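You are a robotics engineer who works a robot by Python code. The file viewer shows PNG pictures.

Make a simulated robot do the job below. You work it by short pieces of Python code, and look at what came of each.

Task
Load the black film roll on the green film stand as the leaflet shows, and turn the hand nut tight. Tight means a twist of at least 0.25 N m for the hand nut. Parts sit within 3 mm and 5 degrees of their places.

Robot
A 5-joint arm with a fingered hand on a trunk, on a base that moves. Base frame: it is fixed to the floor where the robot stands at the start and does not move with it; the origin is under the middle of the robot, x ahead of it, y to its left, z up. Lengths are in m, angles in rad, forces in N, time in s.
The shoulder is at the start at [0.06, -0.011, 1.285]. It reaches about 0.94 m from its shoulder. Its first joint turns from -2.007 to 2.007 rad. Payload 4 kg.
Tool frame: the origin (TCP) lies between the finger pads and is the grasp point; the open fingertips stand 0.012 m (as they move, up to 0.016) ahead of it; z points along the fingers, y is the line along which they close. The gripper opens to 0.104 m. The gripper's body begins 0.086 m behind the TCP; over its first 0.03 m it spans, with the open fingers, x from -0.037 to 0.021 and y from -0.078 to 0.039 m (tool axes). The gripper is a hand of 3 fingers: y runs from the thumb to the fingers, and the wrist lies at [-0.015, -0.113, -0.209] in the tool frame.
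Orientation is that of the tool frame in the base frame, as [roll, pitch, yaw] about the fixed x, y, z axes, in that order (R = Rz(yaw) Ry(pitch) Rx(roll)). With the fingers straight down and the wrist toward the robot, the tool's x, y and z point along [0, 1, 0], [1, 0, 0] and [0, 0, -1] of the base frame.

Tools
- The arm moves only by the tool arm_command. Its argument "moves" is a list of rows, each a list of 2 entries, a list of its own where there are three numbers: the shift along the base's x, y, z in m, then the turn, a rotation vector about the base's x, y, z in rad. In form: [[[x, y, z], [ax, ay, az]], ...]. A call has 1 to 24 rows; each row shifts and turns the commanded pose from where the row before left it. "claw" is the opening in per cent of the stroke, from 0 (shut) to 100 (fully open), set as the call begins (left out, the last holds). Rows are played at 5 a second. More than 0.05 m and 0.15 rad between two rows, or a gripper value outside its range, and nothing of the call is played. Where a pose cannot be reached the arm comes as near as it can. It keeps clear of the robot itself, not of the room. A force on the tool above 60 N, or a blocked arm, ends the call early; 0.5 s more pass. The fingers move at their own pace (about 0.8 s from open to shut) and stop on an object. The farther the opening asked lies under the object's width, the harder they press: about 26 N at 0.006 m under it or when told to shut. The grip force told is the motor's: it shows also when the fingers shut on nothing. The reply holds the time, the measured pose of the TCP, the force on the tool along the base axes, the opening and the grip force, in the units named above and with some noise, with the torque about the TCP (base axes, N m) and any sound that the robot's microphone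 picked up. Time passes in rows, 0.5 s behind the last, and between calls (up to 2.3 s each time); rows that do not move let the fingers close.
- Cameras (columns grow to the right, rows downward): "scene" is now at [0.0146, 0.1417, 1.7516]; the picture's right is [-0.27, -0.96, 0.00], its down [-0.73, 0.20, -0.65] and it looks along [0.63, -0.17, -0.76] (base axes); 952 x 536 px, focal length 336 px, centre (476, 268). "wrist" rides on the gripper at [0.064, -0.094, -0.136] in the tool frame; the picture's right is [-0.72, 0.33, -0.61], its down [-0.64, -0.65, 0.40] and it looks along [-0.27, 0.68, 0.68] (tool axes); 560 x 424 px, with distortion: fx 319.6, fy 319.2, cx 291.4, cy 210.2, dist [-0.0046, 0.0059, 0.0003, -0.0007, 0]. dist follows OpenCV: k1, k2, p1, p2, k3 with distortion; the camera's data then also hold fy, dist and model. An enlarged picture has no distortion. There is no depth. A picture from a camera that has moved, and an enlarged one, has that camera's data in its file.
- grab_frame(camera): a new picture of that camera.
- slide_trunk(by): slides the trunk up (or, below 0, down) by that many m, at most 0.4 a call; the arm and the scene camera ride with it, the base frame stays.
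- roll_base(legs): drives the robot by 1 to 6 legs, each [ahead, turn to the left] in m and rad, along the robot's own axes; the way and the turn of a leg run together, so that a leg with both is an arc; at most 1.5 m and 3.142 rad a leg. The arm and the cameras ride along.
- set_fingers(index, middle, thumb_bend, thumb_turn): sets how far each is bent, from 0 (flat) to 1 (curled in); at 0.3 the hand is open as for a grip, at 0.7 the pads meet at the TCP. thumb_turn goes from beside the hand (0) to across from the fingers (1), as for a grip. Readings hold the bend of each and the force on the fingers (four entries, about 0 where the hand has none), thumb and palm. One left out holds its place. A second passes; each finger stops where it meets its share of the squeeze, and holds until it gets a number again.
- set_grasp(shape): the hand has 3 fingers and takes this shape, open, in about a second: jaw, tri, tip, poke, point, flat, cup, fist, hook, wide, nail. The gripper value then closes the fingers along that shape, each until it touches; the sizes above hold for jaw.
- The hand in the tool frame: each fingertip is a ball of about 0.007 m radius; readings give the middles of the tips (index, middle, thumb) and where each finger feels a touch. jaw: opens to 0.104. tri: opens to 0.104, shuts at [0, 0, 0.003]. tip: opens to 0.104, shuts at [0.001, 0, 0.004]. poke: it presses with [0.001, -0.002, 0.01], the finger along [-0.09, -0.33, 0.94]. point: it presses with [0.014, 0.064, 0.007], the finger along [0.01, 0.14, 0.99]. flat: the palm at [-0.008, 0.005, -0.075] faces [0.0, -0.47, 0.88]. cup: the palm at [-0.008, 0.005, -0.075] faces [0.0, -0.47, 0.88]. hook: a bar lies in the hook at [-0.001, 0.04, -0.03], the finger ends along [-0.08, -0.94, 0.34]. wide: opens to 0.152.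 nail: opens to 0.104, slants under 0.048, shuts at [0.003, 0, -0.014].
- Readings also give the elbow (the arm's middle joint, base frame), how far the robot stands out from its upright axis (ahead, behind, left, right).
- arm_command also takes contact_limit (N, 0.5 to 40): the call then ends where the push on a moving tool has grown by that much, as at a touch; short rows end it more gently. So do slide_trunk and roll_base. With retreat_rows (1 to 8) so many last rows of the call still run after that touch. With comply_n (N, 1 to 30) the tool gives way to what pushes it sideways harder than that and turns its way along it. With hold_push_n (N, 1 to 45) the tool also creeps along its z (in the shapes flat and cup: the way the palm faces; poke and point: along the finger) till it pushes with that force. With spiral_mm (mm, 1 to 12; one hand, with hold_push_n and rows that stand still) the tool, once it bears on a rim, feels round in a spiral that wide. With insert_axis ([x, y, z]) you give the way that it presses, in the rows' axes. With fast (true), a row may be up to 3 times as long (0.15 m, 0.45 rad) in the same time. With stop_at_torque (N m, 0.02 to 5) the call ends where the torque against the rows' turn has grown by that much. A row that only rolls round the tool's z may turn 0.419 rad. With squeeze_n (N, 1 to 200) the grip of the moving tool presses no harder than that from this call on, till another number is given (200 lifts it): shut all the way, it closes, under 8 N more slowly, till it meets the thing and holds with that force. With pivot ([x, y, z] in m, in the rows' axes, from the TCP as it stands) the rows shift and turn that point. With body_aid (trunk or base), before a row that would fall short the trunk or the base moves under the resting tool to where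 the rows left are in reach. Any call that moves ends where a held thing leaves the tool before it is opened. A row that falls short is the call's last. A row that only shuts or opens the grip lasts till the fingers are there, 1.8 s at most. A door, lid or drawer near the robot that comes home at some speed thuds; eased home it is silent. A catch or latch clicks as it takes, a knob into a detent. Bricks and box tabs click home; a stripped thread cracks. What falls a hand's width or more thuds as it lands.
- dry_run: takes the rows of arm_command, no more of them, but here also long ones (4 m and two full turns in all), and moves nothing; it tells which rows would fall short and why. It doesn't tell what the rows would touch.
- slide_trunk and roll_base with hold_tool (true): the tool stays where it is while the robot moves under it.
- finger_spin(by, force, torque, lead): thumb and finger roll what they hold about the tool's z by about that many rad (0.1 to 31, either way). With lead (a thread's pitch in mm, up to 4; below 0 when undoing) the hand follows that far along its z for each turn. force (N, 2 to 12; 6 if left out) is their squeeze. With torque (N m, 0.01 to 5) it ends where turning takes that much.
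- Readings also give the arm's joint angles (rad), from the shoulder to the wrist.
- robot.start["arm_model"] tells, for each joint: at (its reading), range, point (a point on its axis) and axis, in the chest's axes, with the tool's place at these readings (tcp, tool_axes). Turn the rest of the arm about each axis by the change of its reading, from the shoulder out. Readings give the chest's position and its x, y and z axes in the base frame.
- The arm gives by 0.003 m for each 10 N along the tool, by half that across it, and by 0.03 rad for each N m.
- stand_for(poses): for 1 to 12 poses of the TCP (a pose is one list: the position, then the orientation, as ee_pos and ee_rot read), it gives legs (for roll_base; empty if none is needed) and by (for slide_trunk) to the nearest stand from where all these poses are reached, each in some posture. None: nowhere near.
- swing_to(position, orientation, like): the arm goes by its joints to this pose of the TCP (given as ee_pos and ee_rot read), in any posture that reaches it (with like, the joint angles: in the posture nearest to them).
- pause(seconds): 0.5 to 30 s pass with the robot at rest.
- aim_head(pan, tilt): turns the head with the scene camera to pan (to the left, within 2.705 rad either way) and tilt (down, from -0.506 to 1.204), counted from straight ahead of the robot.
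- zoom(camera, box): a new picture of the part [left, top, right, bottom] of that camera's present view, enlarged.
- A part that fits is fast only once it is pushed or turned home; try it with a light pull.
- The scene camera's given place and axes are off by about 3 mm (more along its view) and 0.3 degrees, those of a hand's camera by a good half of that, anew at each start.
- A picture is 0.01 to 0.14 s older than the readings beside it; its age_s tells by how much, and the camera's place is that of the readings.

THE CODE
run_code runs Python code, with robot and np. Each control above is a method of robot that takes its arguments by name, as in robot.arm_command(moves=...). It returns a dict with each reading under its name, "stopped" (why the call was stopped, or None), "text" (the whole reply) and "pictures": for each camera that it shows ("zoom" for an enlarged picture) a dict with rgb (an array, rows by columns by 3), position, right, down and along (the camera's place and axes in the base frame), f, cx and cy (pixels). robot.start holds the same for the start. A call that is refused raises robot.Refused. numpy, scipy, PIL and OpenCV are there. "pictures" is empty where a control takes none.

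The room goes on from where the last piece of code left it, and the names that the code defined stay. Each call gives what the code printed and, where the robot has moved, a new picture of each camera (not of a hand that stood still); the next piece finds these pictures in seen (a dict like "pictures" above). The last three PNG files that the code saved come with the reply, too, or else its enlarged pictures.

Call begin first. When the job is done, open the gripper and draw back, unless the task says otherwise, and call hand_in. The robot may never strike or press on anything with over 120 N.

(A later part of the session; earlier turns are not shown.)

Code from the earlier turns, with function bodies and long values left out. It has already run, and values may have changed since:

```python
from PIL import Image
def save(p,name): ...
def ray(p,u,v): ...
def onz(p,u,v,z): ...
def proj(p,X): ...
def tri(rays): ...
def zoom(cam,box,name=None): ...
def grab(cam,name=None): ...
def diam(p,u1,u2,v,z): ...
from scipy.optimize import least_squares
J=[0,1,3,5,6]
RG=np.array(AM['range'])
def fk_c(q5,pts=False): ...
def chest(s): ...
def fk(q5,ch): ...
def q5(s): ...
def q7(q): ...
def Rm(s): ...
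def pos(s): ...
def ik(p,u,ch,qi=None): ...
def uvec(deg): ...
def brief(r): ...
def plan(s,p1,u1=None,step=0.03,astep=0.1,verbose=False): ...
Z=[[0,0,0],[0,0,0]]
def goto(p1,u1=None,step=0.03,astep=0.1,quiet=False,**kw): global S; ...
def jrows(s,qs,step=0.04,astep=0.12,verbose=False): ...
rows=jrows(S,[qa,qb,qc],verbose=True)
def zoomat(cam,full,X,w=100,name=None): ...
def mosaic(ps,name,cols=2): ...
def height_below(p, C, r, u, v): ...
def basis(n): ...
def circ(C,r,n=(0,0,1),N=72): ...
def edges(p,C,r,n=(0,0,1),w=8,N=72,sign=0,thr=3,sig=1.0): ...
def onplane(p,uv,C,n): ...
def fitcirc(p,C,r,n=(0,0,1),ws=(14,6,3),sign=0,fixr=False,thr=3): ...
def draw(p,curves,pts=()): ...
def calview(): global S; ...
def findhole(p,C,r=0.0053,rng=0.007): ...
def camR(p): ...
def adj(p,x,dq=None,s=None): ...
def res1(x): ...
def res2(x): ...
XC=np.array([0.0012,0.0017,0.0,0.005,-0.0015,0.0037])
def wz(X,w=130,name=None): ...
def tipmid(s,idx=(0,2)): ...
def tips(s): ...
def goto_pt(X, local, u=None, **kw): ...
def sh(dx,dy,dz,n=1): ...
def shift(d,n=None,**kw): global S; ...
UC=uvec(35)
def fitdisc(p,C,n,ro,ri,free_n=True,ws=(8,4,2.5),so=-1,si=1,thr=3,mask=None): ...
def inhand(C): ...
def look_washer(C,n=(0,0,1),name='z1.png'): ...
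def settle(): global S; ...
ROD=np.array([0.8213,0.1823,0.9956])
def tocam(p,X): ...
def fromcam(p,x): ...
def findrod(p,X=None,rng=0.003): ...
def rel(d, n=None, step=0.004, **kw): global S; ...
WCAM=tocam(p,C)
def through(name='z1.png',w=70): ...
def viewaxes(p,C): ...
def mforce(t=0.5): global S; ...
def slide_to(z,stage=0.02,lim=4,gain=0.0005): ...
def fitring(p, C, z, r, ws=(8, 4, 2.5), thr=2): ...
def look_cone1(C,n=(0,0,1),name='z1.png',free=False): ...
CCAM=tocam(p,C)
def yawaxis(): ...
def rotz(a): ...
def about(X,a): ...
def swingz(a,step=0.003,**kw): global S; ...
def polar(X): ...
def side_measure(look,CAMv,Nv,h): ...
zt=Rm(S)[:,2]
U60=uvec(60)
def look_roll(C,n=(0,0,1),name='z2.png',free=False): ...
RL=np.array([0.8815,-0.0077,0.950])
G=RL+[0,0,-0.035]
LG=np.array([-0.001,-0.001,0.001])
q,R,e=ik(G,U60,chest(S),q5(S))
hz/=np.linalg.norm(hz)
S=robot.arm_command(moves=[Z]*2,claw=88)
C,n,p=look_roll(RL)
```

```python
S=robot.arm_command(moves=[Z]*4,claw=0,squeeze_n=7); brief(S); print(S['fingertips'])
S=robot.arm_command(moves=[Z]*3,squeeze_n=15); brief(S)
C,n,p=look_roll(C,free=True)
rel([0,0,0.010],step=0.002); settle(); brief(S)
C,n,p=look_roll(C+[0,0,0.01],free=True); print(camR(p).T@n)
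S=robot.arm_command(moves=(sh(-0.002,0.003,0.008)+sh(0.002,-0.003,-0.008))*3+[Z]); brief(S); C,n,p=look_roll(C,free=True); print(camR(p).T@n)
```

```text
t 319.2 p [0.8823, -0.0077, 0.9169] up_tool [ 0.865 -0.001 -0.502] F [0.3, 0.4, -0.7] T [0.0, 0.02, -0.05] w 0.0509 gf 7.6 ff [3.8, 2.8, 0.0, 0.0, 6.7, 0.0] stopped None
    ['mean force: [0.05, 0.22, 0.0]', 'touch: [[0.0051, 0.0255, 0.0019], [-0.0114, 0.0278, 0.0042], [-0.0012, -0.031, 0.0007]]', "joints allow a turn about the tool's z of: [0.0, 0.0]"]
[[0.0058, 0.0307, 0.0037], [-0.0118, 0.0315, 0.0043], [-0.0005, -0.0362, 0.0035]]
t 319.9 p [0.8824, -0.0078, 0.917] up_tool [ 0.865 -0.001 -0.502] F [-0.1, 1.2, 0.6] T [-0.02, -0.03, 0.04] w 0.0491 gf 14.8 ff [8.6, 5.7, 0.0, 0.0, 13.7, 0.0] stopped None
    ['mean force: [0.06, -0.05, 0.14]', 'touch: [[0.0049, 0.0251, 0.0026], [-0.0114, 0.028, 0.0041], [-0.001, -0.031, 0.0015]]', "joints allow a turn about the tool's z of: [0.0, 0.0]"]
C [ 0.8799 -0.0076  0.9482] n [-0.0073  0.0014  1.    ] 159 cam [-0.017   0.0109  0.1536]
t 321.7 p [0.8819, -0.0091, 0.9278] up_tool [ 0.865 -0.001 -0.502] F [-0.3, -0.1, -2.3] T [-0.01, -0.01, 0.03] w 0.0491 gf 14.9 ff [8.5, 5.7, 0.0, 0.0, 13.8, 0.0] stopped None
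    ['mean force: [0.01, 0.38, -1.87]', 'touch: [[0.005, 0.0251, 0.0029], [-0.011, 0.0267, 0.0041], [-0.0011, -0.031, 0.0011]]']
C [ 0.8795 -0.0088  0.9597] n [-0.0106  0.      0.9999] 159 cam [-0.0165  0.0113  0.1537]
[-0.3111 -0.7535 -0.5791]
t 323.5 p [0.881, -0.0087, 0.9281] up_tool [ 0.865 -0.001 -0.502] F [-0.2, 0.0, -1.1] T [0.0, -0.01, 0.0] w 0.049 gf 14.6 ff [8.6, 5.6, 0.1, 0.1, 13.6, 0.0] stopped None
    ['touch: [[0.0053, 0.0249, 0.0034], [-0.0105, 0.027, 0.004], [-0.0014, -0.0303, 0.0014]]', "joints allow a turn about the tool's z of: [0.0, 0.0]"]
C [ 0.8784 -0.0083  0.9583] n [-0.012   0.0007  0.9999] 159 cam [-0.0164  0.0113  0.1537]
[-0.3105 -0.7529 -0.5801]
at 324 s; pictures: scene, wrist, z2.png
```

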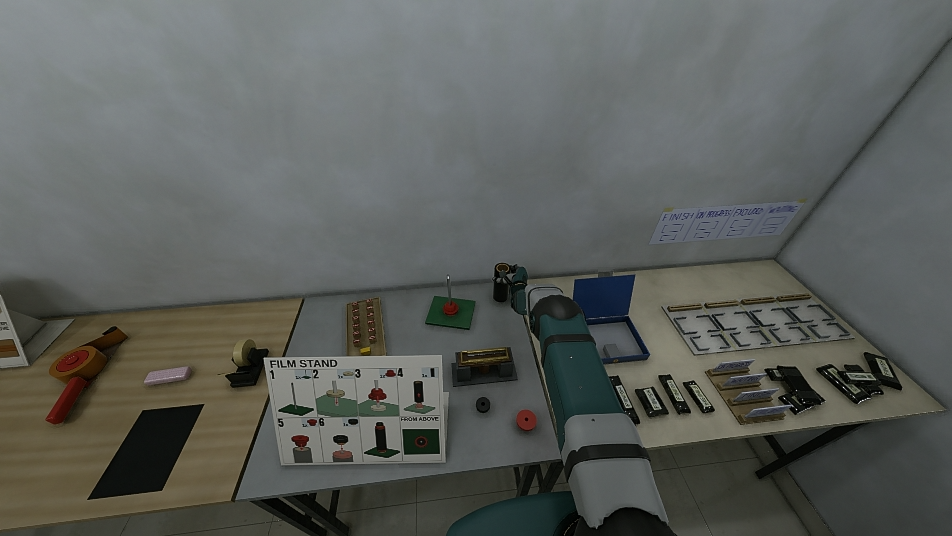

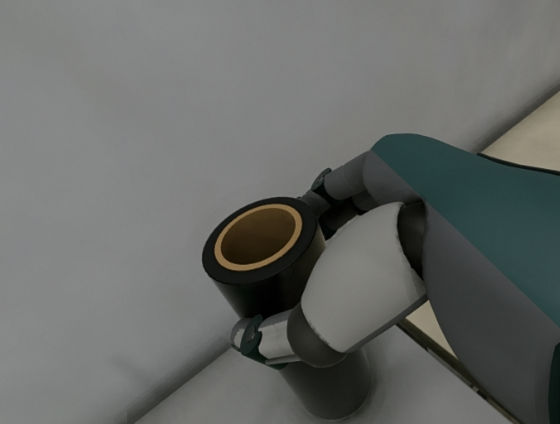

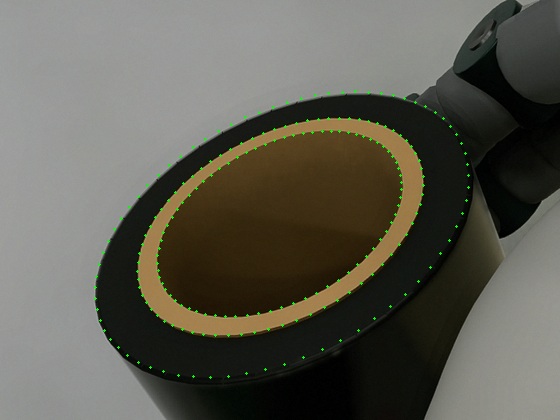

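```python
RCAM=tocam(p,C); RN=camR(p).T@n; LB=inhand(C-0.15*np.array([-0.005,0,1.0])); print(LB)
goto(pos(S)+[-0.015,0,0.10],U60,step=0.012,quiet=True)
goto([0.85,0.02,1.135],U60,step=0.015,quiet=True)
goto_pt(ROD+[0,0,0.018],LB,U60,step=0.012); settle()
f=adj(grab('wrist'),XC); C,n,p=look_roll(fromcam(f,RCAM),camR(f)@RN,free=True); print(C-0.15*n)
sf=grab('scene'); ps=zoomat('scene',sf,ROD+[0,0,0.02],200,'z1.png')
```

```text
[-0.1042 -0.0013  0.059 ]
t 331.0 p [0.8233, 0.1809, 1.1334] up_tool [ 0.866  0.002 -0.499] F [-0.1, 0.0, -1.4] T [-0.02, -0.04, -0.02] w 0.0488 gf 15.1 ff [8.7, 5.6, 0.0, 0.1, 13.7, 0.0] stopped None
    ['touch: [[0.0057, 0.0244, 0.0031], [-0.0098, 0.0258, 0.0039], [0.0002, -0.031, 0.001]]', "joints allow a turn about the tool's z of: [0.0, 0.0]"]
C [0.82   0.18   1.1665] n [-0.0296 -0.0349  0.999 ] 156 cam [-0.0157  0.011   0.1533]
[0.8244 0.1853 1.0167]
at 331 s; pictures: scene, wrist, z2.png, z1.png
```

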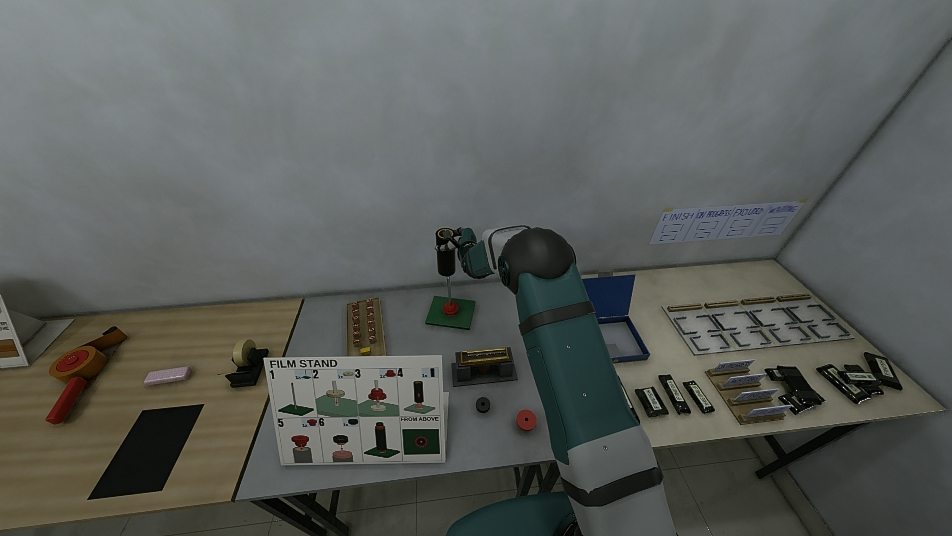

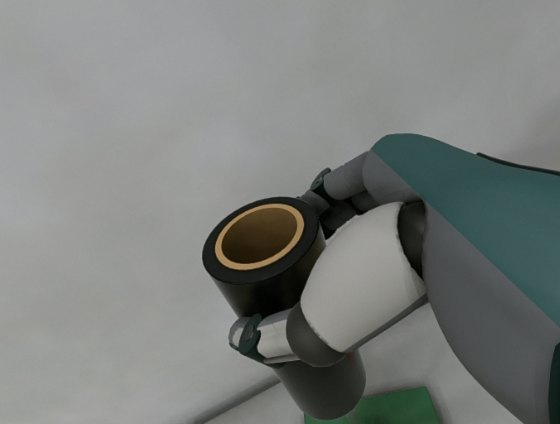

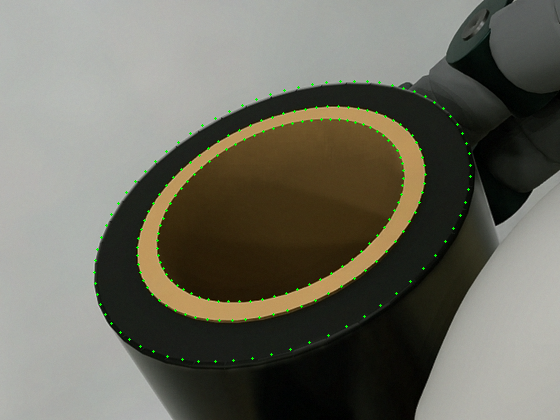

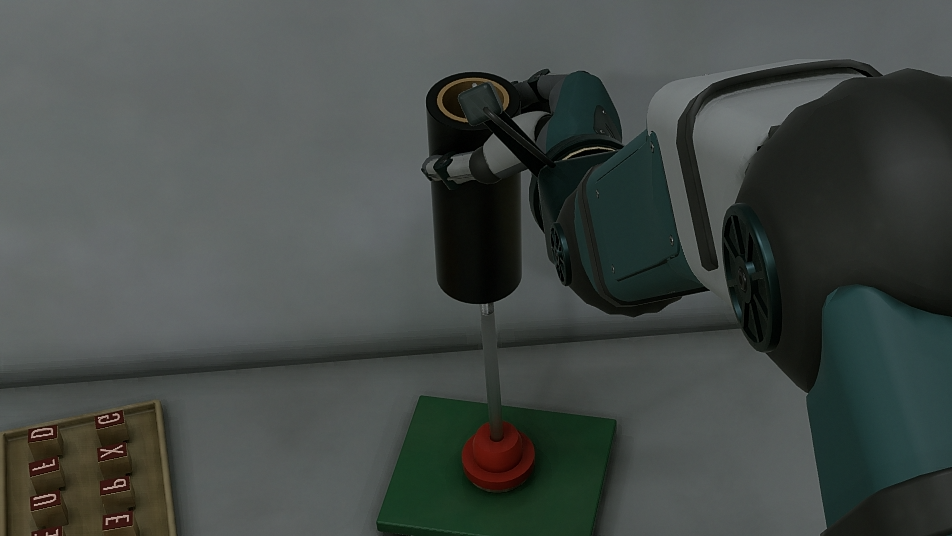

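```python
def roll_state():
    global RCAM,RN
    f=adj(grab('wrist'),XC); C,n,p=look_roll(fromcam(f,RCAM),camR(f)@RN,free=True)
    RCAM=tocam(p,C); RN=camR(p).T@n
    n=n+[0.006,0,0]; n/=np.linalg.norm(n); print('bottom',C-0.15*n,'n cam',RN); return C,n
C,n=roll_state()
UR=Rm(S).T@n; LB=inhand(C-0.15*n); print(UR)
goto_pt(ROD+[0,0,0.012],LB,UR,step=0.004,astep=0.015); settle()
C,n=roll_state()
rel([0,0,-0.06],step=0.005,contact_limit=3); settle(); brief(S)
C,n=roll_state()
if not S['stopped']:
    B=C-0.15*n
    rel([0.8213-B[0],0.183-B[1],0.860-B[2]],step=0.005,contact_limit=3); settle(); brief(S)
    C,n=roll_state()
sf=grab('scene'); ps=zoomat('scene',sf,ROD+[0,0,-0.07],160,'z1.png')
```

```text
C [0.82   0.18   1.1665] n [-0.0297 -0.035   0.9989] 157 cam [-0.0157  0.011   0.1533]
bottom [0.8235 0.1853 1.0167] n cam [-0.2794 -0.76   -0.5869]
[ 0.8446  0.0049 -0.5354]
t 332.5 p [0.8233, 0.1846, 1.1246] up_tool [ 0.846 -0.001 -0.534] F [0.0, -0.4, -2.7] T [0.01, -0.03, 0.01] w 0.0488 gf 15.7 ff [8.6, 5.6, 0.1, 0.0, 13.8, 0.0] stopped None
    ['touch: [[0.0054, 0.0241, 0.003], [-0.01, 0.0264, 0.004], [-0.0003, -0.031, 0.0011]]', "joints allow a turn about the tool's z of: [0.0, 0.0]"]
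C [0.8215 0.1834 1.1567] n [-0.0069 -0.0083  0.9999] 151 cam [-0.0156  0.011   0.1534]
bottom [0.8217 0.1847 1.0067] n cam [-0.2759 -0.7589 -0.59  ]
t 336.4 p [0.8242, 0.1841, 1.067] up_tool [ 0.846 -0.001 -0.534] F [0.5, 0.4, -1.9] T [0.0, -0.02, -0.01] w 0.0488 gf 15.6 ff [9.8, 5.7, 0.1, 0.0, 14.6, 0.0] stopped None
    ['mean force: [-0.14, 0.21, -1.64]', 'touch: [[0.0045, 0.0242, 0.0028], [-0.011, 0.0266, 0.0036], [-0.0003, -0.0302, 0.0013]]']
C [0.8219 0.1833 1.0975] n [-0.0133 -0.0084  0.9999] 155 cam [-0.0151  0.0115  0.153 ]
bottom [0.823  0.1846 0.9475] n cam [-0.2739 -0.7557 -0.5949]
t 341.3 p [0.8241, 0.1826, 0.9778] up_tool [ 0.845  0.001 -0.535] F [-0.6, -0.5, -1.6] T [0.02, 0.01, -0.03] w 0.0488 gf 14.5 ff [10.0, 5.1, 0.0, 0.0, 14.5, 0.1] stopped None
    ['mean force: [-0.13, 0.22, -1.89]', 'touch: [[0.0047, 0.024, 0.0028], [-0.0113, 0.0255, 0.0039], [-0.0004, -0.0318, 0.0012]]']
C [0.8207 0.182  1.0083] n [-0.0097 -0.0153  0.9998] 154 cam [-0.0151  0.0112  0.1531]
bottom [0.8213 0.1843 0.8583] n cam [-0.2673 -0.7615 -0.5905]
at 341 s; pictures: scene, wrist, z2.png, z1.png
```

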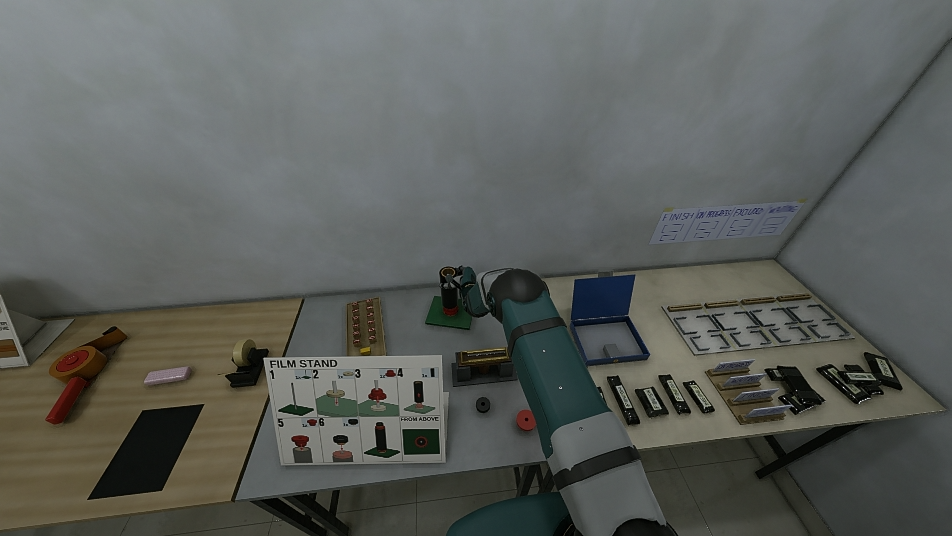

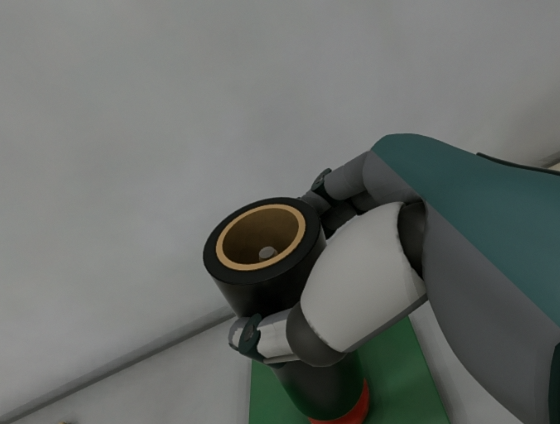

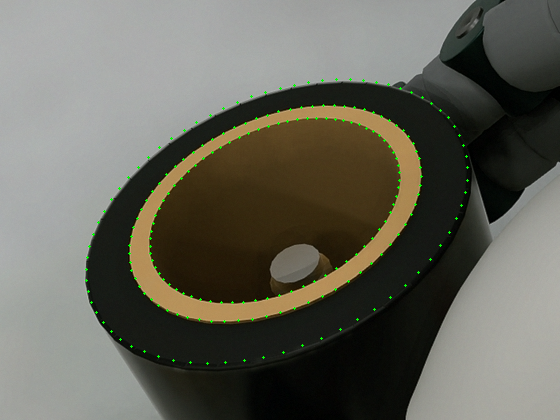

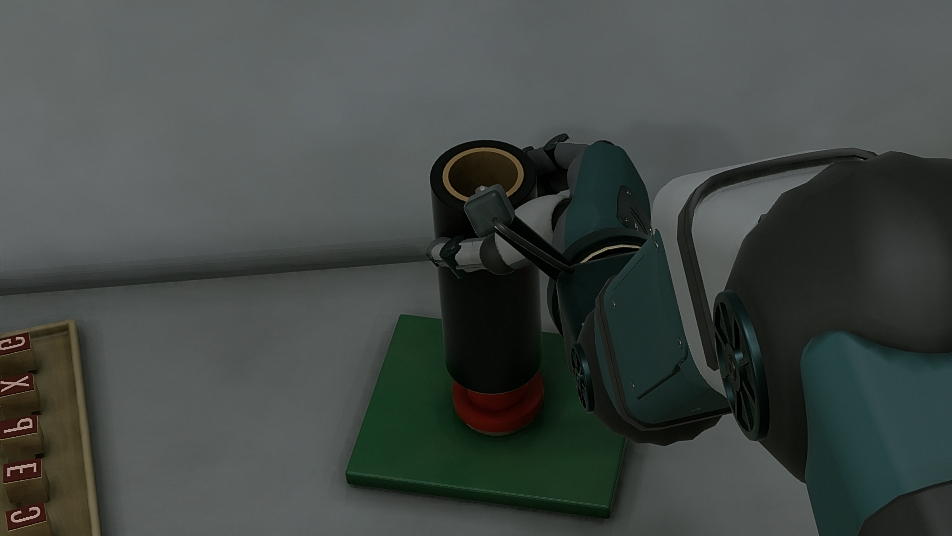

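```python
rel([0,-0.001,-0.004],n=3,contact_limit=3)
rel([0,0,-0.032],n=24,contact_limit=4); brief(S); print(mforce())
C,n=roll_state()
sf=grab('scene'); ps=zoomat('scene',sf,ROD+[0,0,-0.09],160,'z1.png')
```

```text
t 347.5 p [0.8224, 0.181, 0.9483] up_tool [ 0.845  0.003 -0.535] F [1.1, 0.4, 0.8] T [-0.04, -0.07, 0.02] w 0.0483 gf 15.0 ff [10.0, 5.2, 0.0, 0.0, 14.2, 0.0] stopped stopped in row 23: the force on the tool changed by as much as was asked; the commanded pose now lies on the row's line, as far along as the tool got
    ['touch: [[0.0049, 0.0233, 0.0024], [-0.01, 0.0265, 0.0041], [0.0003, -0.0305, 0.0014]]', "joints allow a turn about the tool's z of: [0.0, 0.0]", "stopped in row 23: the force on the tool changed by as much as was asked; the commanded pose now lies on the row's line, as far along as the tool got"]
[0.44 0.65 1.59]
C [0.8182 0.1788 0.9808] n [-0.0154 -0.0218  0.9996] 146 cam [-0.0149  0.0112  0.1528]
bottom [0.8196 0.182  0.8308] n cam [-0.2597 -0.762  -0.5931]
at 348 s; pictures: scene, wrist, z2.png, z1.png
```

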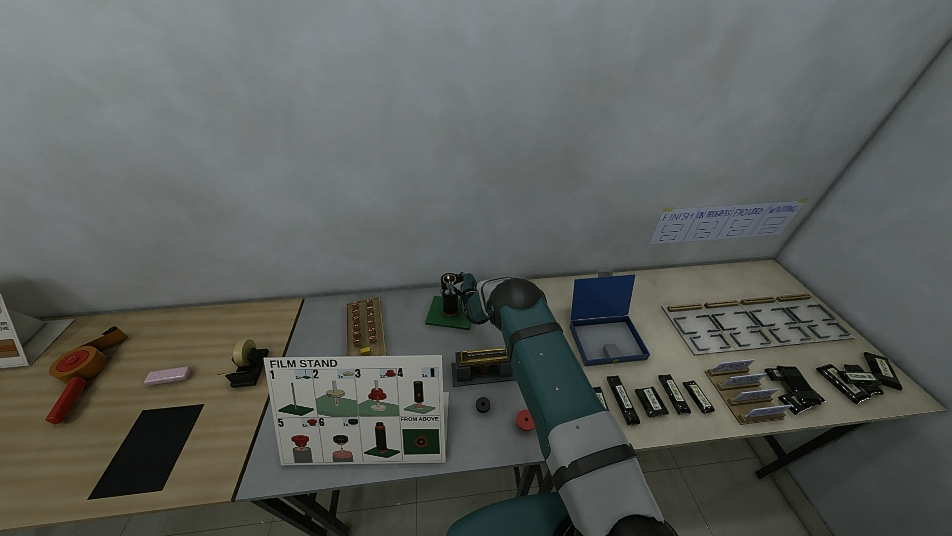

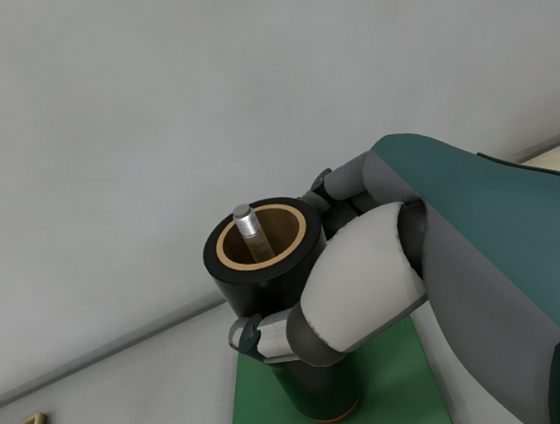

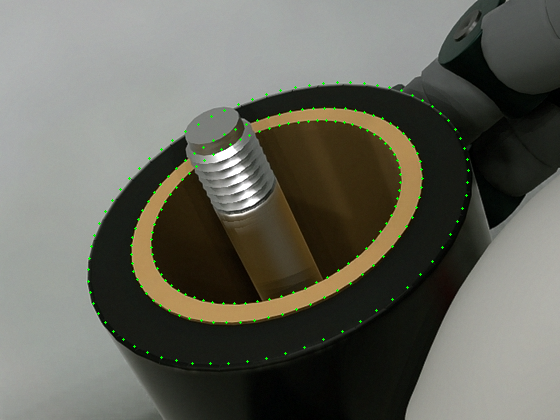

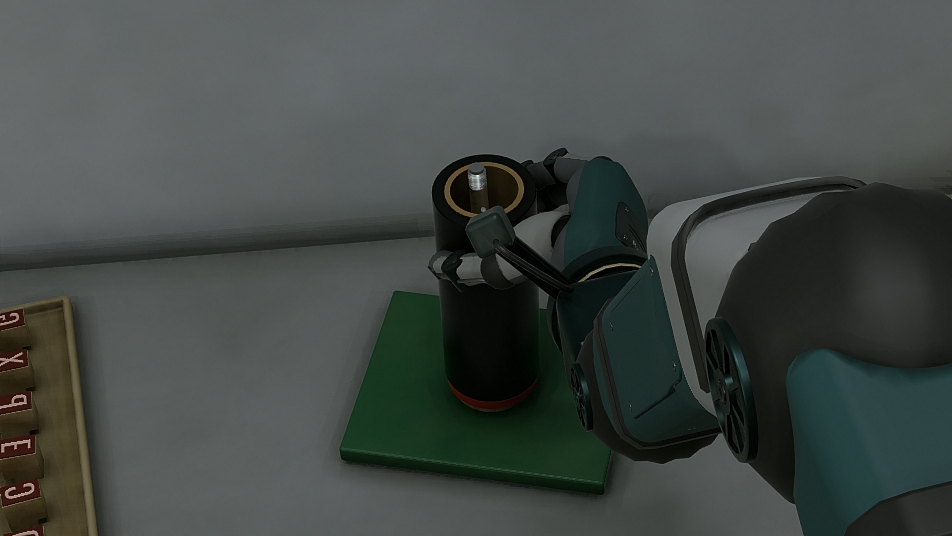

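```python
rel([0.001,0.0028,-0.0003],n=4); print(mforce())
S=robot.arm_command(moves=[Z]*3,claw=88); brief(S)
hz=Rm(S)[:,2].copy(); hz[2]=0; hz/=np.linalg.norm(hz)
rel(-hz*0.06+[0,0,0.02],step=0.006,contact_limit=3); settle(); brief(S)
C,n,p=look_roll(np.array([0.8213,0.1823,0.9805]),free=True)
p=wz(ROD,90); r=findrod(p); print(r[:3])
sf=grab('scene'); ps=zoomat('scene',sf,ROD+[0,0,-0.09],160,'z1.png')
```

```text
[ 1.13 -0.07  1.36]
t 351.1 p [0.8228, 0.1819, 0.9477] up_tool [ 0.845  0.004 -0.534] F [0.6, -0.5, -0.3] T [0.02, -0.01, 0.0] w 0.0916 gf 0.1 ff [0.1, 0.0, 0.1, 0.1, 0.0, 0.1] stopped None
    ['mean force: [0.16, -0.11, 0.47]', "joints allow a turn about the tool's z of: [0.0, 0.0]"]
t 354.5 p [0.7863, 0.1358, 0.9665] up_tool [ 0.845  0.007 -0.535] F [0.9, -0.8, -0.6] T [0.01, 0.02, 0.01] w 0.0916 gf 0.1 ff [0.1, 0.0, 0.0, 0.0, 0.0, 0.0] stopped None
    ['mean force: [-0.09, 0.1, 0.08]']
C [0.8195 0.1833 0.9795] n [-0.0057  0.0012  1.    ] 144 cam [-0.0659  0.0263  0.188 ]
(array([0.8205, 0.1829, 0.9956]), np.float64(0.004006040624081669), 0.9583333333333334)
at 355 s; pictures: scene, wrist, z2.png, z1.png
```

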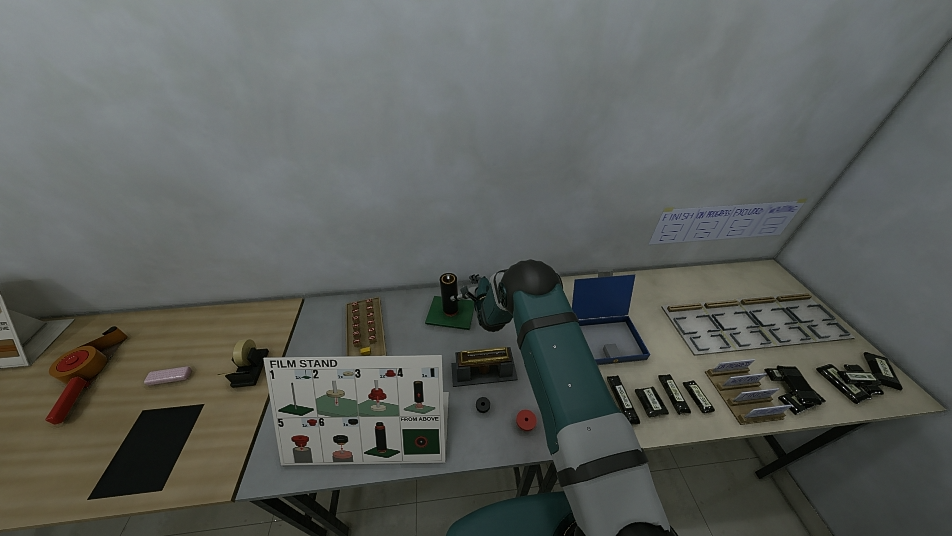

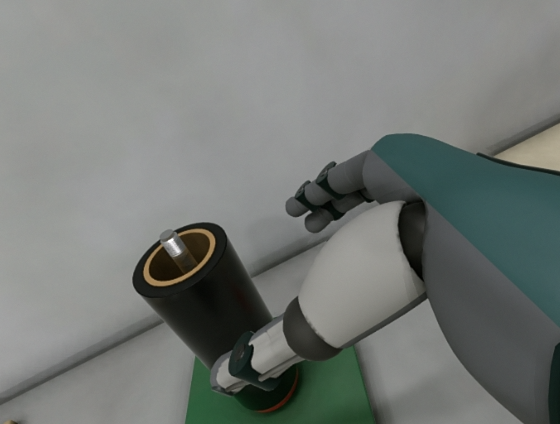

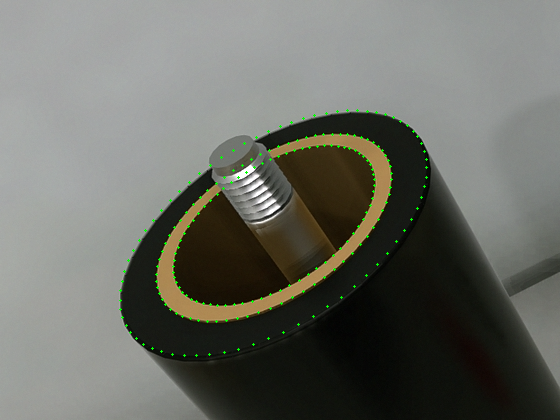

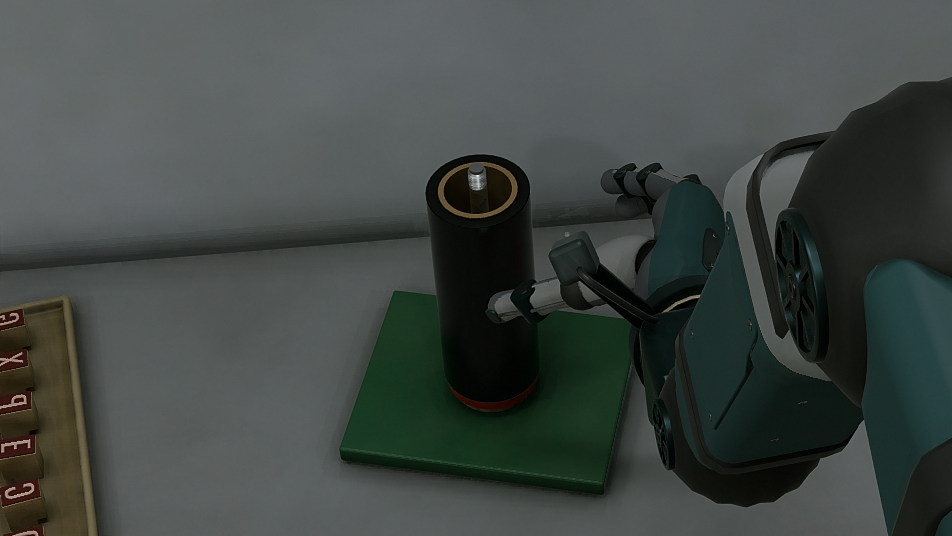

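```python
PS_ROD=ps
C2=np.array([0.4065,-0.013,0.830])
goto([0.74,0.08,1.05],UC,step=0.02,quiet=True)
S=robot.set_grasp(shape='tip')
S=robot.arm_command(moves=[Z]*2,claw=70); TM=np.array(S['fingertips'])[[0,2]].mean(0); print(S['fingertips'])
goto([0.43,-0.02,1.03],UC,step=0.03)
rows,e=plan(S,C2+[0,0,-0.002],UC,verbose=True); print(e); print(robot.dry_run(moves=rows)['text'])
```

```text
[[-0.0009, 0.0435, 0.0043], [-0.0095, -0.0044, -0.0472], [0.0002, -0.0442, 0.0029]]
Traceback (most recent call last):
  File "code62", line 6, in <module>
    goto([0.43,-0.02,1.03],UC,step=0.03)
    ~~~~^^^^^^^^^^^^^^^^^^^^^^^^^^^^^^^^
  File "code7", line 25, in goto
    S=robot.arm_command(moves=rows[i:i+24],**kw)
Refused: row 2 steps farther than a row can; nothing moved
at 363 s; pictures: scene, wrist
```

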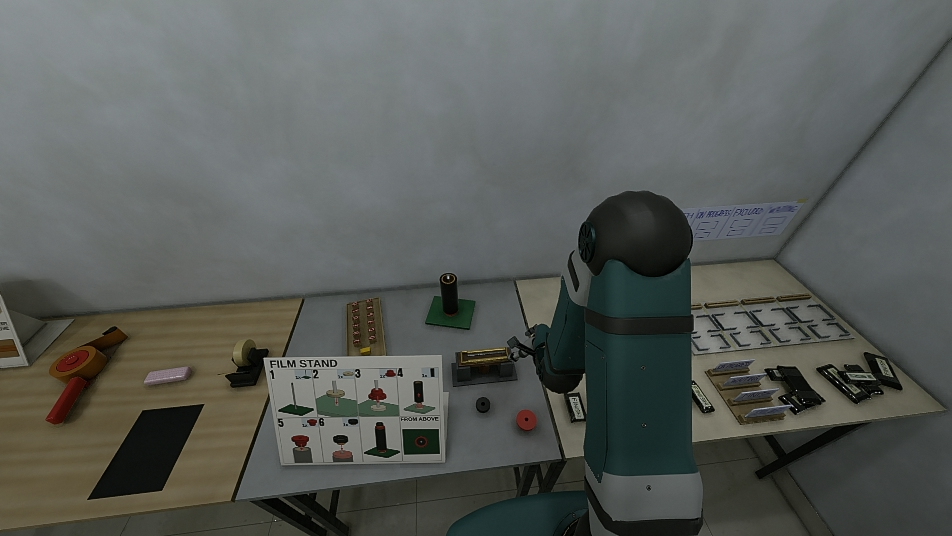

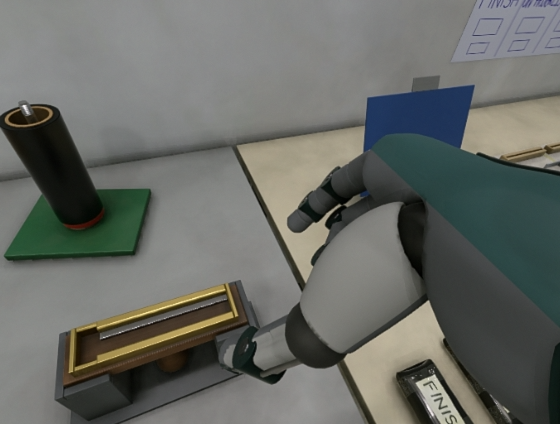

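```python
settle(); brief(S); print(S['joint angles'],S['chest position'])
for pp in ([0.43,-0.02,1.03],[0.47,-0.02,0.97],[0.42,-0.02,0.92],[0.4065,-0.013,0.83]):
    q,R,e=ik(np.array(pp),UC,chest(S),q5(S)); print(pp,q,e)
# keep the solver on the present branch from now on
def ik(p,u,ch,qi=None):
    u=np.array(u,float);u/=np.linalg.norm(u)
    def f(q):
        pp,R,_=fk(q,ch); return np.r_[pp-p,0.3*(R@u-[0,0,1])]
    g=np.clip(qi if qi is not None else [0,1.0,1.3,0.2,0.5],RG[J,0]+1e-3,RG[J,1]-1e-3)
    r=least_squares(f,g,bounds=(RG[J,0],RG[J,1]))
    return r.x,fk(r.x,ch)[1],np.sqrt(2*r.cost)
rows,e=plan(S,[0.42,-0.02,0.92],UC,step=0.02,verbose=True); print(e,len(rows)); print(robot.dry_run(moves=rows)['text'])
```

```text
t 363.9 p [0.5078, 0.0039, 1.0367] up_tool [ 0.573  0.002 -0.82 ] F [-0.1, 0.3, 0.3] T [0.02, 0.0, -0.03] w 0.0721 gf 0.1 ff [0.0, 0.0, 0.0, 0.0, 0.0, 0.0] stopped None
    ['mean force: [-0.19, -0.16, 0.23]']
[0.061, 0.569, 0.0, 2.512, 0.0, -0.798, 0.86] [0.0033, -0.009, 1.2858]
[0.43, -0.02, 1.03] [-0.0592  0.9373  1.5715  1.4904 -2.2809] 3.0227409316061135e-09
[0.47, -0.02, 0.97] [ 0.1274  0.8311  2.531  -1.0783  0.8608] 4.527290825019858e-09
[0.42, -0.02, 0.92] [ 0.144   1.076   2.5492 -1.3415  0.8608] 3.014999655076625e-09
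[0.4065, -0.013, 0.83] [ 0.1289  1.4012  2.342  -1.4595  0.8608] 2.9997471898122927e-09
[0.4968 0.0009 1.0221] [ 0.0692  0.6204  2.5298 -0.8675  0.8585] 0.0 [ 0.3249 -0.0243  1.1853]
[ 0.4859 -0.0021  1.0075] [ 0.0778  0.676   2.544  -0.9371  0.8588] 0.0 [ 0.3137 -0.0258  1.1707]
[ 0.4749 -0.0051  0.9929] [ 0.0869  0.7355  2.5545 -1.007   0.8591] 0.0 [ 0.3025 -0.0272  1.1561]
[ 0.4639 -0.0081  0.9784] [ 0.0965  0.7984  2.5613 -1.0765  0.8595] 0.0 [ 0.2913 -0.0285  1.1416]
[ 0.4529 -0.011   0.9638] [ 0.1066  0.8644  2.5641 -1.1451  0.8598] 0.0 [ 0.2802 -0.0298  1.127 ]
[ 0.442  -0.014   0.9492] [ 0.1173  0.9325  2.5631 -1.2122  0.8601] 0.0 [ 0.269  -0.0309  1.1124]
[ 0.431  -0.017   0.9346] [ 0.1287  1.0025  2.5582 -1.277   0.8605] 0.0 [ 0.2578 -0.0319  1.0978]
[ 0.42 -0.02  0.92] [ 0.1407  1.0734  2.5495 -1.3391  0.8608] 0.0 [ 0.2467 -0.0328  1.0833]
1.6274793504332646e-05 8
every row is in reach
fingertips at the last pose, as now bent (base frame): [[0.452, -0.047, 0.915], [0.393, -0.041, 0.952], [0.389, 0.013, 0.916]]
at 364 s; pictures: scene, wrist
```

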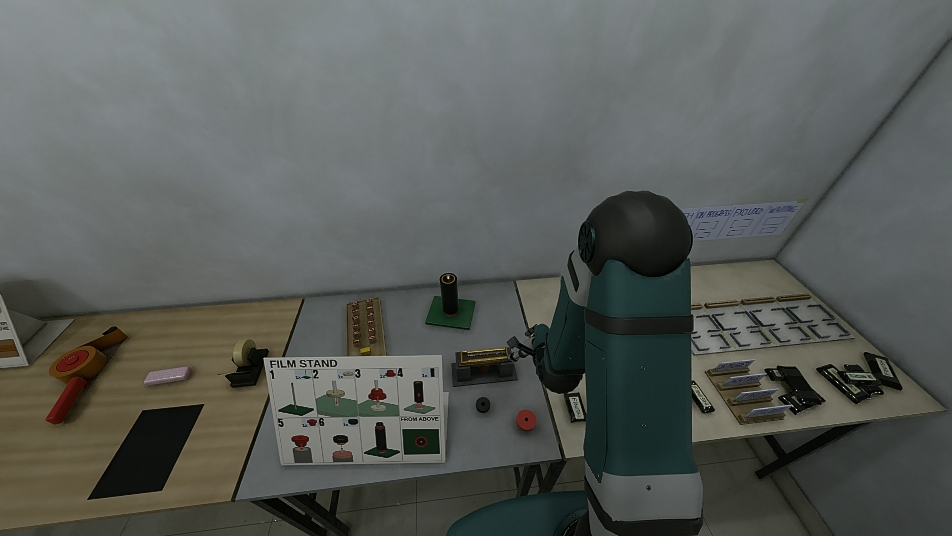

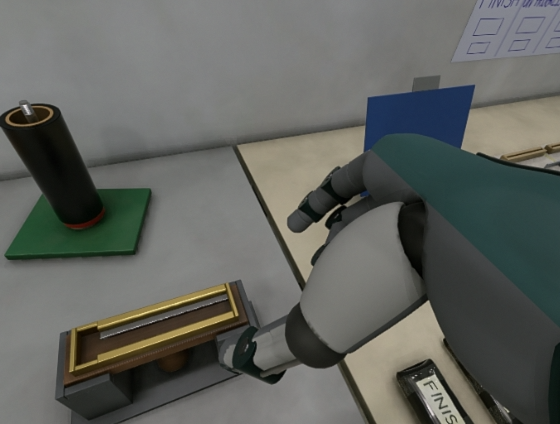

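```python
goto([0.485,-0.008,0.975],UC,step=0.02,quiet=True)
goto([0.425,-0.015,0.89],UC,step=0.015,quiet=True)
goto_pt(C2+[0,0,0.018],TM,UC,step=0.008); settle()
def look_cone2(C,n=(0,0,1),name='z1.png',free=False):
    p=wz(C,170); r=findhole(p,C,rng=0.005)
    C,n,k=fitdisc(p,r[0],n,0.0274,0.00535,free_n=free,so=0,thr=2,ws=(5,3,2))
    im=dict(p,rgb=np.clip(p['rgb']*1.5,0,255).astype(np.uint8))
    Image.fromarray(draw(im,[circ(C,0.0274,n),circ(C,0.00535,n)])).save(name)
    print('C',C,'n',n,k,'cam',tocam(p,C)); return C,n,p
C,n,p=look_cone2(C2); print(tipmid(S))
```

```text
t 368.7 p [0.4065, -0.016, 0.851] up_tool [ 0.571 -0.007 -0.821] F [0.0, 0.4, 0.4] T [-0.01, 0.02, 0.01] w 0.0721 gf 0.1 ff [0.1, 0.0, 0.1, 0.0, 0.0, 0.0] stopped None
    ["joints allow a turn about the tool's z of: [0.0, 0.0]"]
C [ 0.406  -0.0135  0.8298] n [0. 0. 1.] 106 cam [-0.0119  0.0504  0.1878]
[ 0.4075 -0.0146  0.8479]
at 369 s; pictures: scene, wrist, z1.png
```

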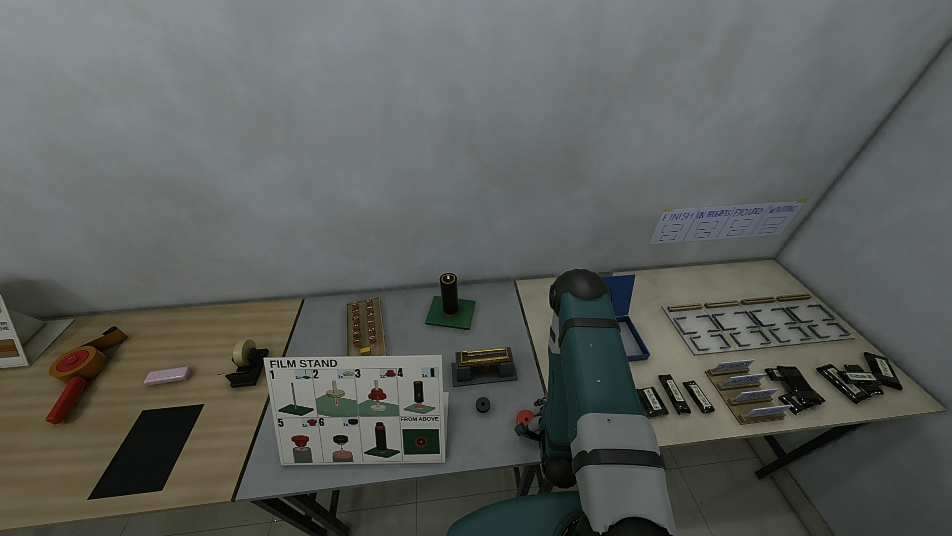

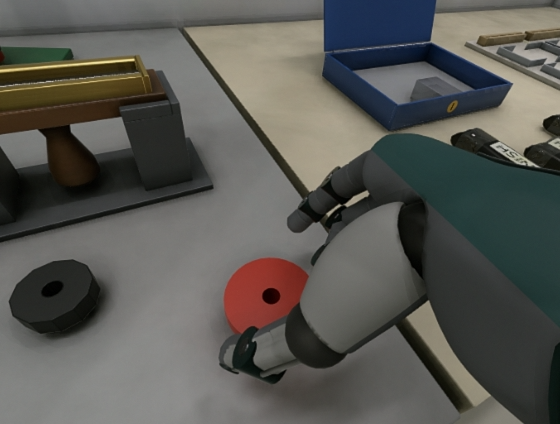

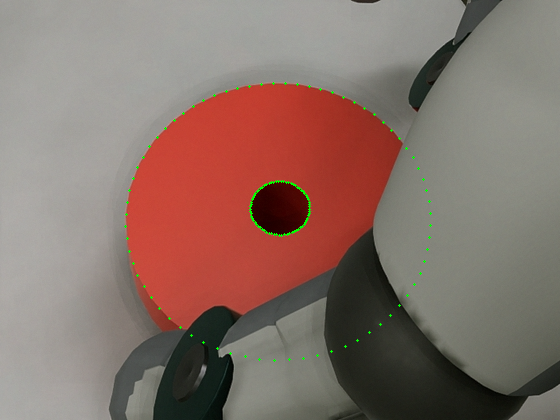

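```python
d=C-fromcam(p,WCAM); print(d)
rel([d[0],d[1],d[2]+0.006],step=0.003,contact_limit=3); settle()
C,n,p=look_cone2(C); d=C-fromcam(p,WCAM); print(d)
rel(d,step=0.002,contact_limit=3); settle(); brief(S)
C,n,p=look_cone2(C); d=C-fromcam(p,WCAM); print(d, C-tipmid(S), Rm(S).T@d)
```

```text
[-0.001  -0.0002 -0.0223]
C [ 0.4055 -0.0128  0.8289] n [0. 0. 1.] 119 cam [-0.0108  0.0376  0.1777]
[ 0.0009 -0.0008 -0.0061]
t 373.2 p [0.4056, -0.0156, 0.8298] up_tool [ 0.57  -0.007 -0.822] F [0.2, 0.2, 0.3] T [-0.02, -0.01, 0.0] w 0.0721 gf 0.2 ff [0.0, 0.0, 0.0, 0.0, 0.0, 0.0] stopped None
    ['mean force: [0.1, -0.12, -0.28]']
C [ 0.4054 -0.0124  0.8306] n [0. 0. 1.] 118 cam [-0.0105  0.0342  0.1724]
[-0.0001  0.0001  0.0001] [-0.0012  0.0017  0.004 ] [-0.     -0.0001 -0.0001]
at 373 s; pictures: scene, wrist, z1.png
```

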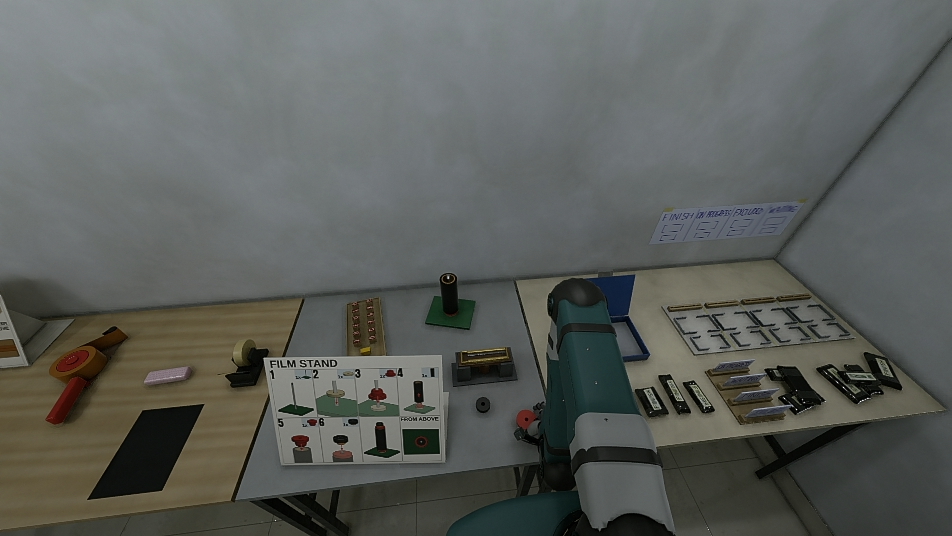

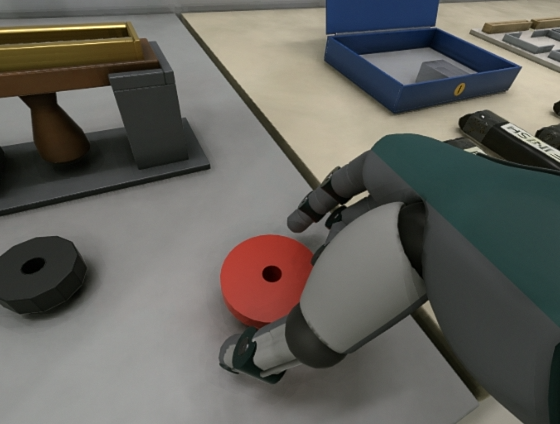

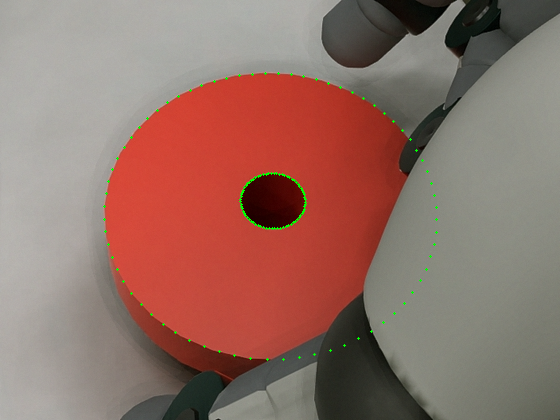

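```python
S=robot.arm_command(moves=[Z]*4,claw=0,squeeze_n=6); brief(S); print(S['fingertips'])
S=robot.arm_command(moves=[Z]*3,squeeze_n=9); brief(S)
C,n,p=look_cone2(C,free=True); print(camR(p).T@n)
rel([0,0,0.008],step=0.002); settle(); brief(S)
C,n,p=look_cone2(C+[0,0,0.008],free=True); print(camR(p).T@n)
S=robot.arm_command(moves=(sh(-0.002,0.003,0.008)+sh(0.002,-0.003,-0.008))*4+[Z]); brief(S); C,n,p=look_cone2(C,free=True); print(camR(p).T@n)
```

```text
t 375.4 p [0.4056, -0.0156, 0.8297] up_tool [ 0.57  -0.007 -0.822] F [-0.5, -0.1, -0.3] T [0.02, 0.02, -0.03] w 0.0481 gf 6.1 ff [5.6, 0.0, 0.1, 0.0, 5.7, 0.0] stopped None
    ['mean force: [-0.01, 0.0, -0.06]', 'touch: [[-0.0002, 0.0231, 0.0039], -, [-0.0005, -0.0287, 0.003]]', "joints allow a turn about the tool's z of: [0.0, 0.0]"]
[[-0.0003, 0.0297, 0.0038], [-0.0091, -0.0032, -0.0556], [0.0005, -0.0352, 0.0032]]
t 376.3 p [0.4056, -0.0156, 0.8297] up_tool [ 0.57  -0.007 -0.822] F [-0.2, 0.8, -0.7] T [-0.03, 0.0, 0.05] w 0.047 gf 9.7 ff [8.4, 0.0, 0.0, 0.0, 8.5, 0.1] stopped None
    ['mean force: [-0.03, 0.1, -0.19]', 'touch: [[-0.0007, 0.0244, 0.0038], -, [-0.0004, -0.0293, 0.0032]]', "joints allow a turn about the tool's z of: [0.0, 0.0]"]
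C [ 0.4047 -0.0119  0.8303] n [-0.005  -0.0011  1.    ] 107 cam [-0.0107  0.0351  0.1719]
[ 0.0919 -0.6927 -0.7153]
t 378.0 p [0.4052, -0.0148, 0.8371] up_tool [ 0.57  -0.007 -0.822] F [0.0, -0.1, -0.6] T [0.01, 0.02, 0.01] w 0.0471 gf 9.0 ff [8.5, 0.0, 0.1, 0.0, 8.5, 0.0] stopped None
    ['mean force: [0.16, 0.01, 0.04]', 'touch: [[0.0002, 0.0237, 0.0045], -, [-0.0006, -0.0289, 0.0031]]']
C [ 0.4034 -0.0126  0.8366] n [-0.0022  0.0008  1.    ] 106 cam [-0.0107  0.0351  0.1719]
[ 0.0895 -0.6938 -0.7146]
t 380.1 p [0.406, -0.015, 0.8376] up_tool [ 0.569 -0.008 -0.822] F [0.7, -0.2, -0.3] T [0.0, 0.02, 0.02] w 0.0471 gf 8.7 ff [8.5, 0.1, 0.0, 0.0, 8.4, 0.1] stopped None
    ['touch: [[0.0, 0.0237, 0.0037], -, [0.0004, -0.029, 0.0034]]', "joints allow a turn about the tool's z of: [0.0, 0.0]"]
C [ 0.4057 -0.0107  0.8376] n [-0.0022  0.0001  1.    ] 105 cam [-0.0107  0.0351  0.1719]
[ 0.0885 -0.695  -0.7135]
at 380 s; pictures: scene, wrist, z1.png
```

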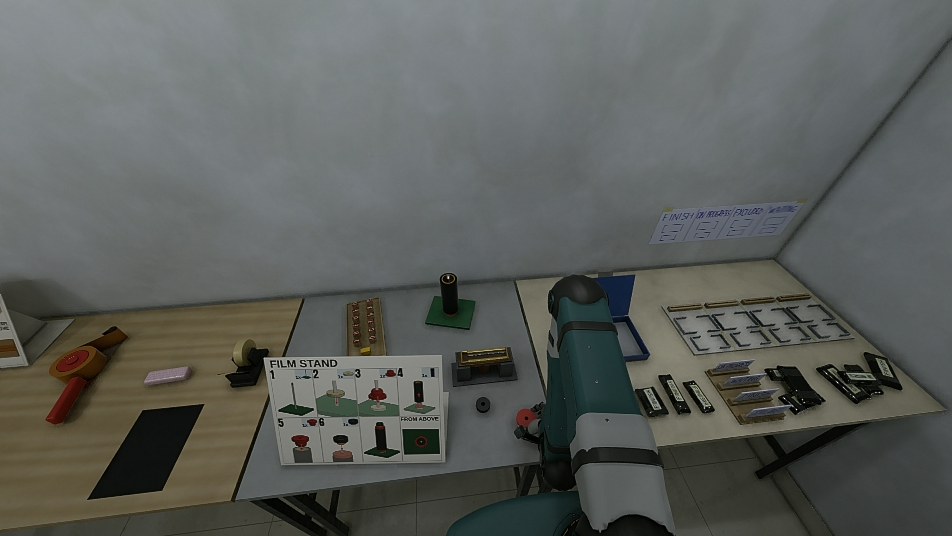

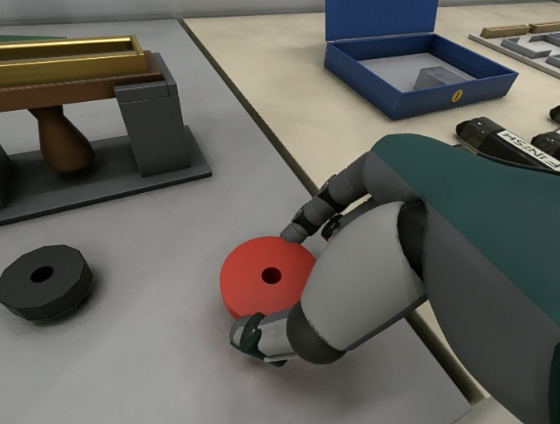

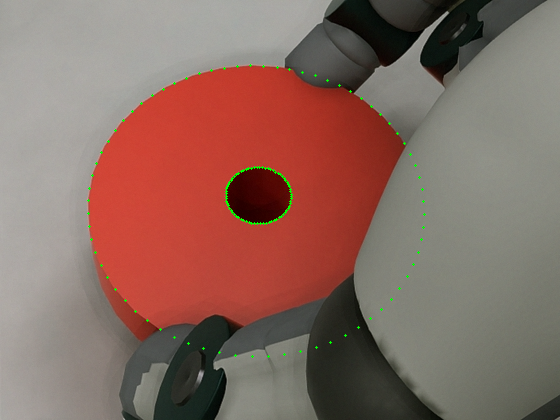

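```python
CCAM=tocam(p,C); CN=camR(p).T@n; LC=np.array([0.001,-0.002,0.001])
goto([0.425,-0.015,0.90],UC,step=0.012,quiet=True)
goto([0.49,-0.008,0.99],UC,step=0.015,quiet=True)
goto([0.60,0.01,1.04],UC,step=0.018,quiet=True)
goto_pt(about(ROD+[0,0,0.0295+0.017],-0.085),LC,UC,step=0.016,quiet=True)
rel([0,0,-0.012],step=0.003); swingz(0.025); settle(); brief(S)
dr,da,gap,RODv=side_measure(look_cone2,CCAM,CN,0.0295)
```

```text
t 393.0 p [0.8332, 0.1361, 1.0287] up_tool [ 0.573  0.005 -0.82 ] F [0.2, 0.2, -1.3] T [0.0, 0.01, -0.01] w 0.0469 gf 8.9 ff [8.6, 0.0, 0.0, 0.0, 8.7, 0.0] stopped None
    ['mean force: [0.03, -0.5, -0.59]', 'touch: [[0.0005, 0.0242, 0.0037], -, [0.0004, -0.0285, 0.0027]]']
C [0.8309 0.1397 1.0291] n [-0.0102  0.0043  0.9999] 104 cam [-0.0107  0.0351  0.1721]
rod (array([0.8206, 0.1833, 0.9956]), np.float64(0.004001216331602368), 0.9722222222222222) bottom [0.8312 0.1395 0.9996] dr -0.0008540915927444104 da 0.05765471247285986 gap 0.0040057547084404455
at 393 s; pictures: scene, wrist, z1.png, z2.png
```

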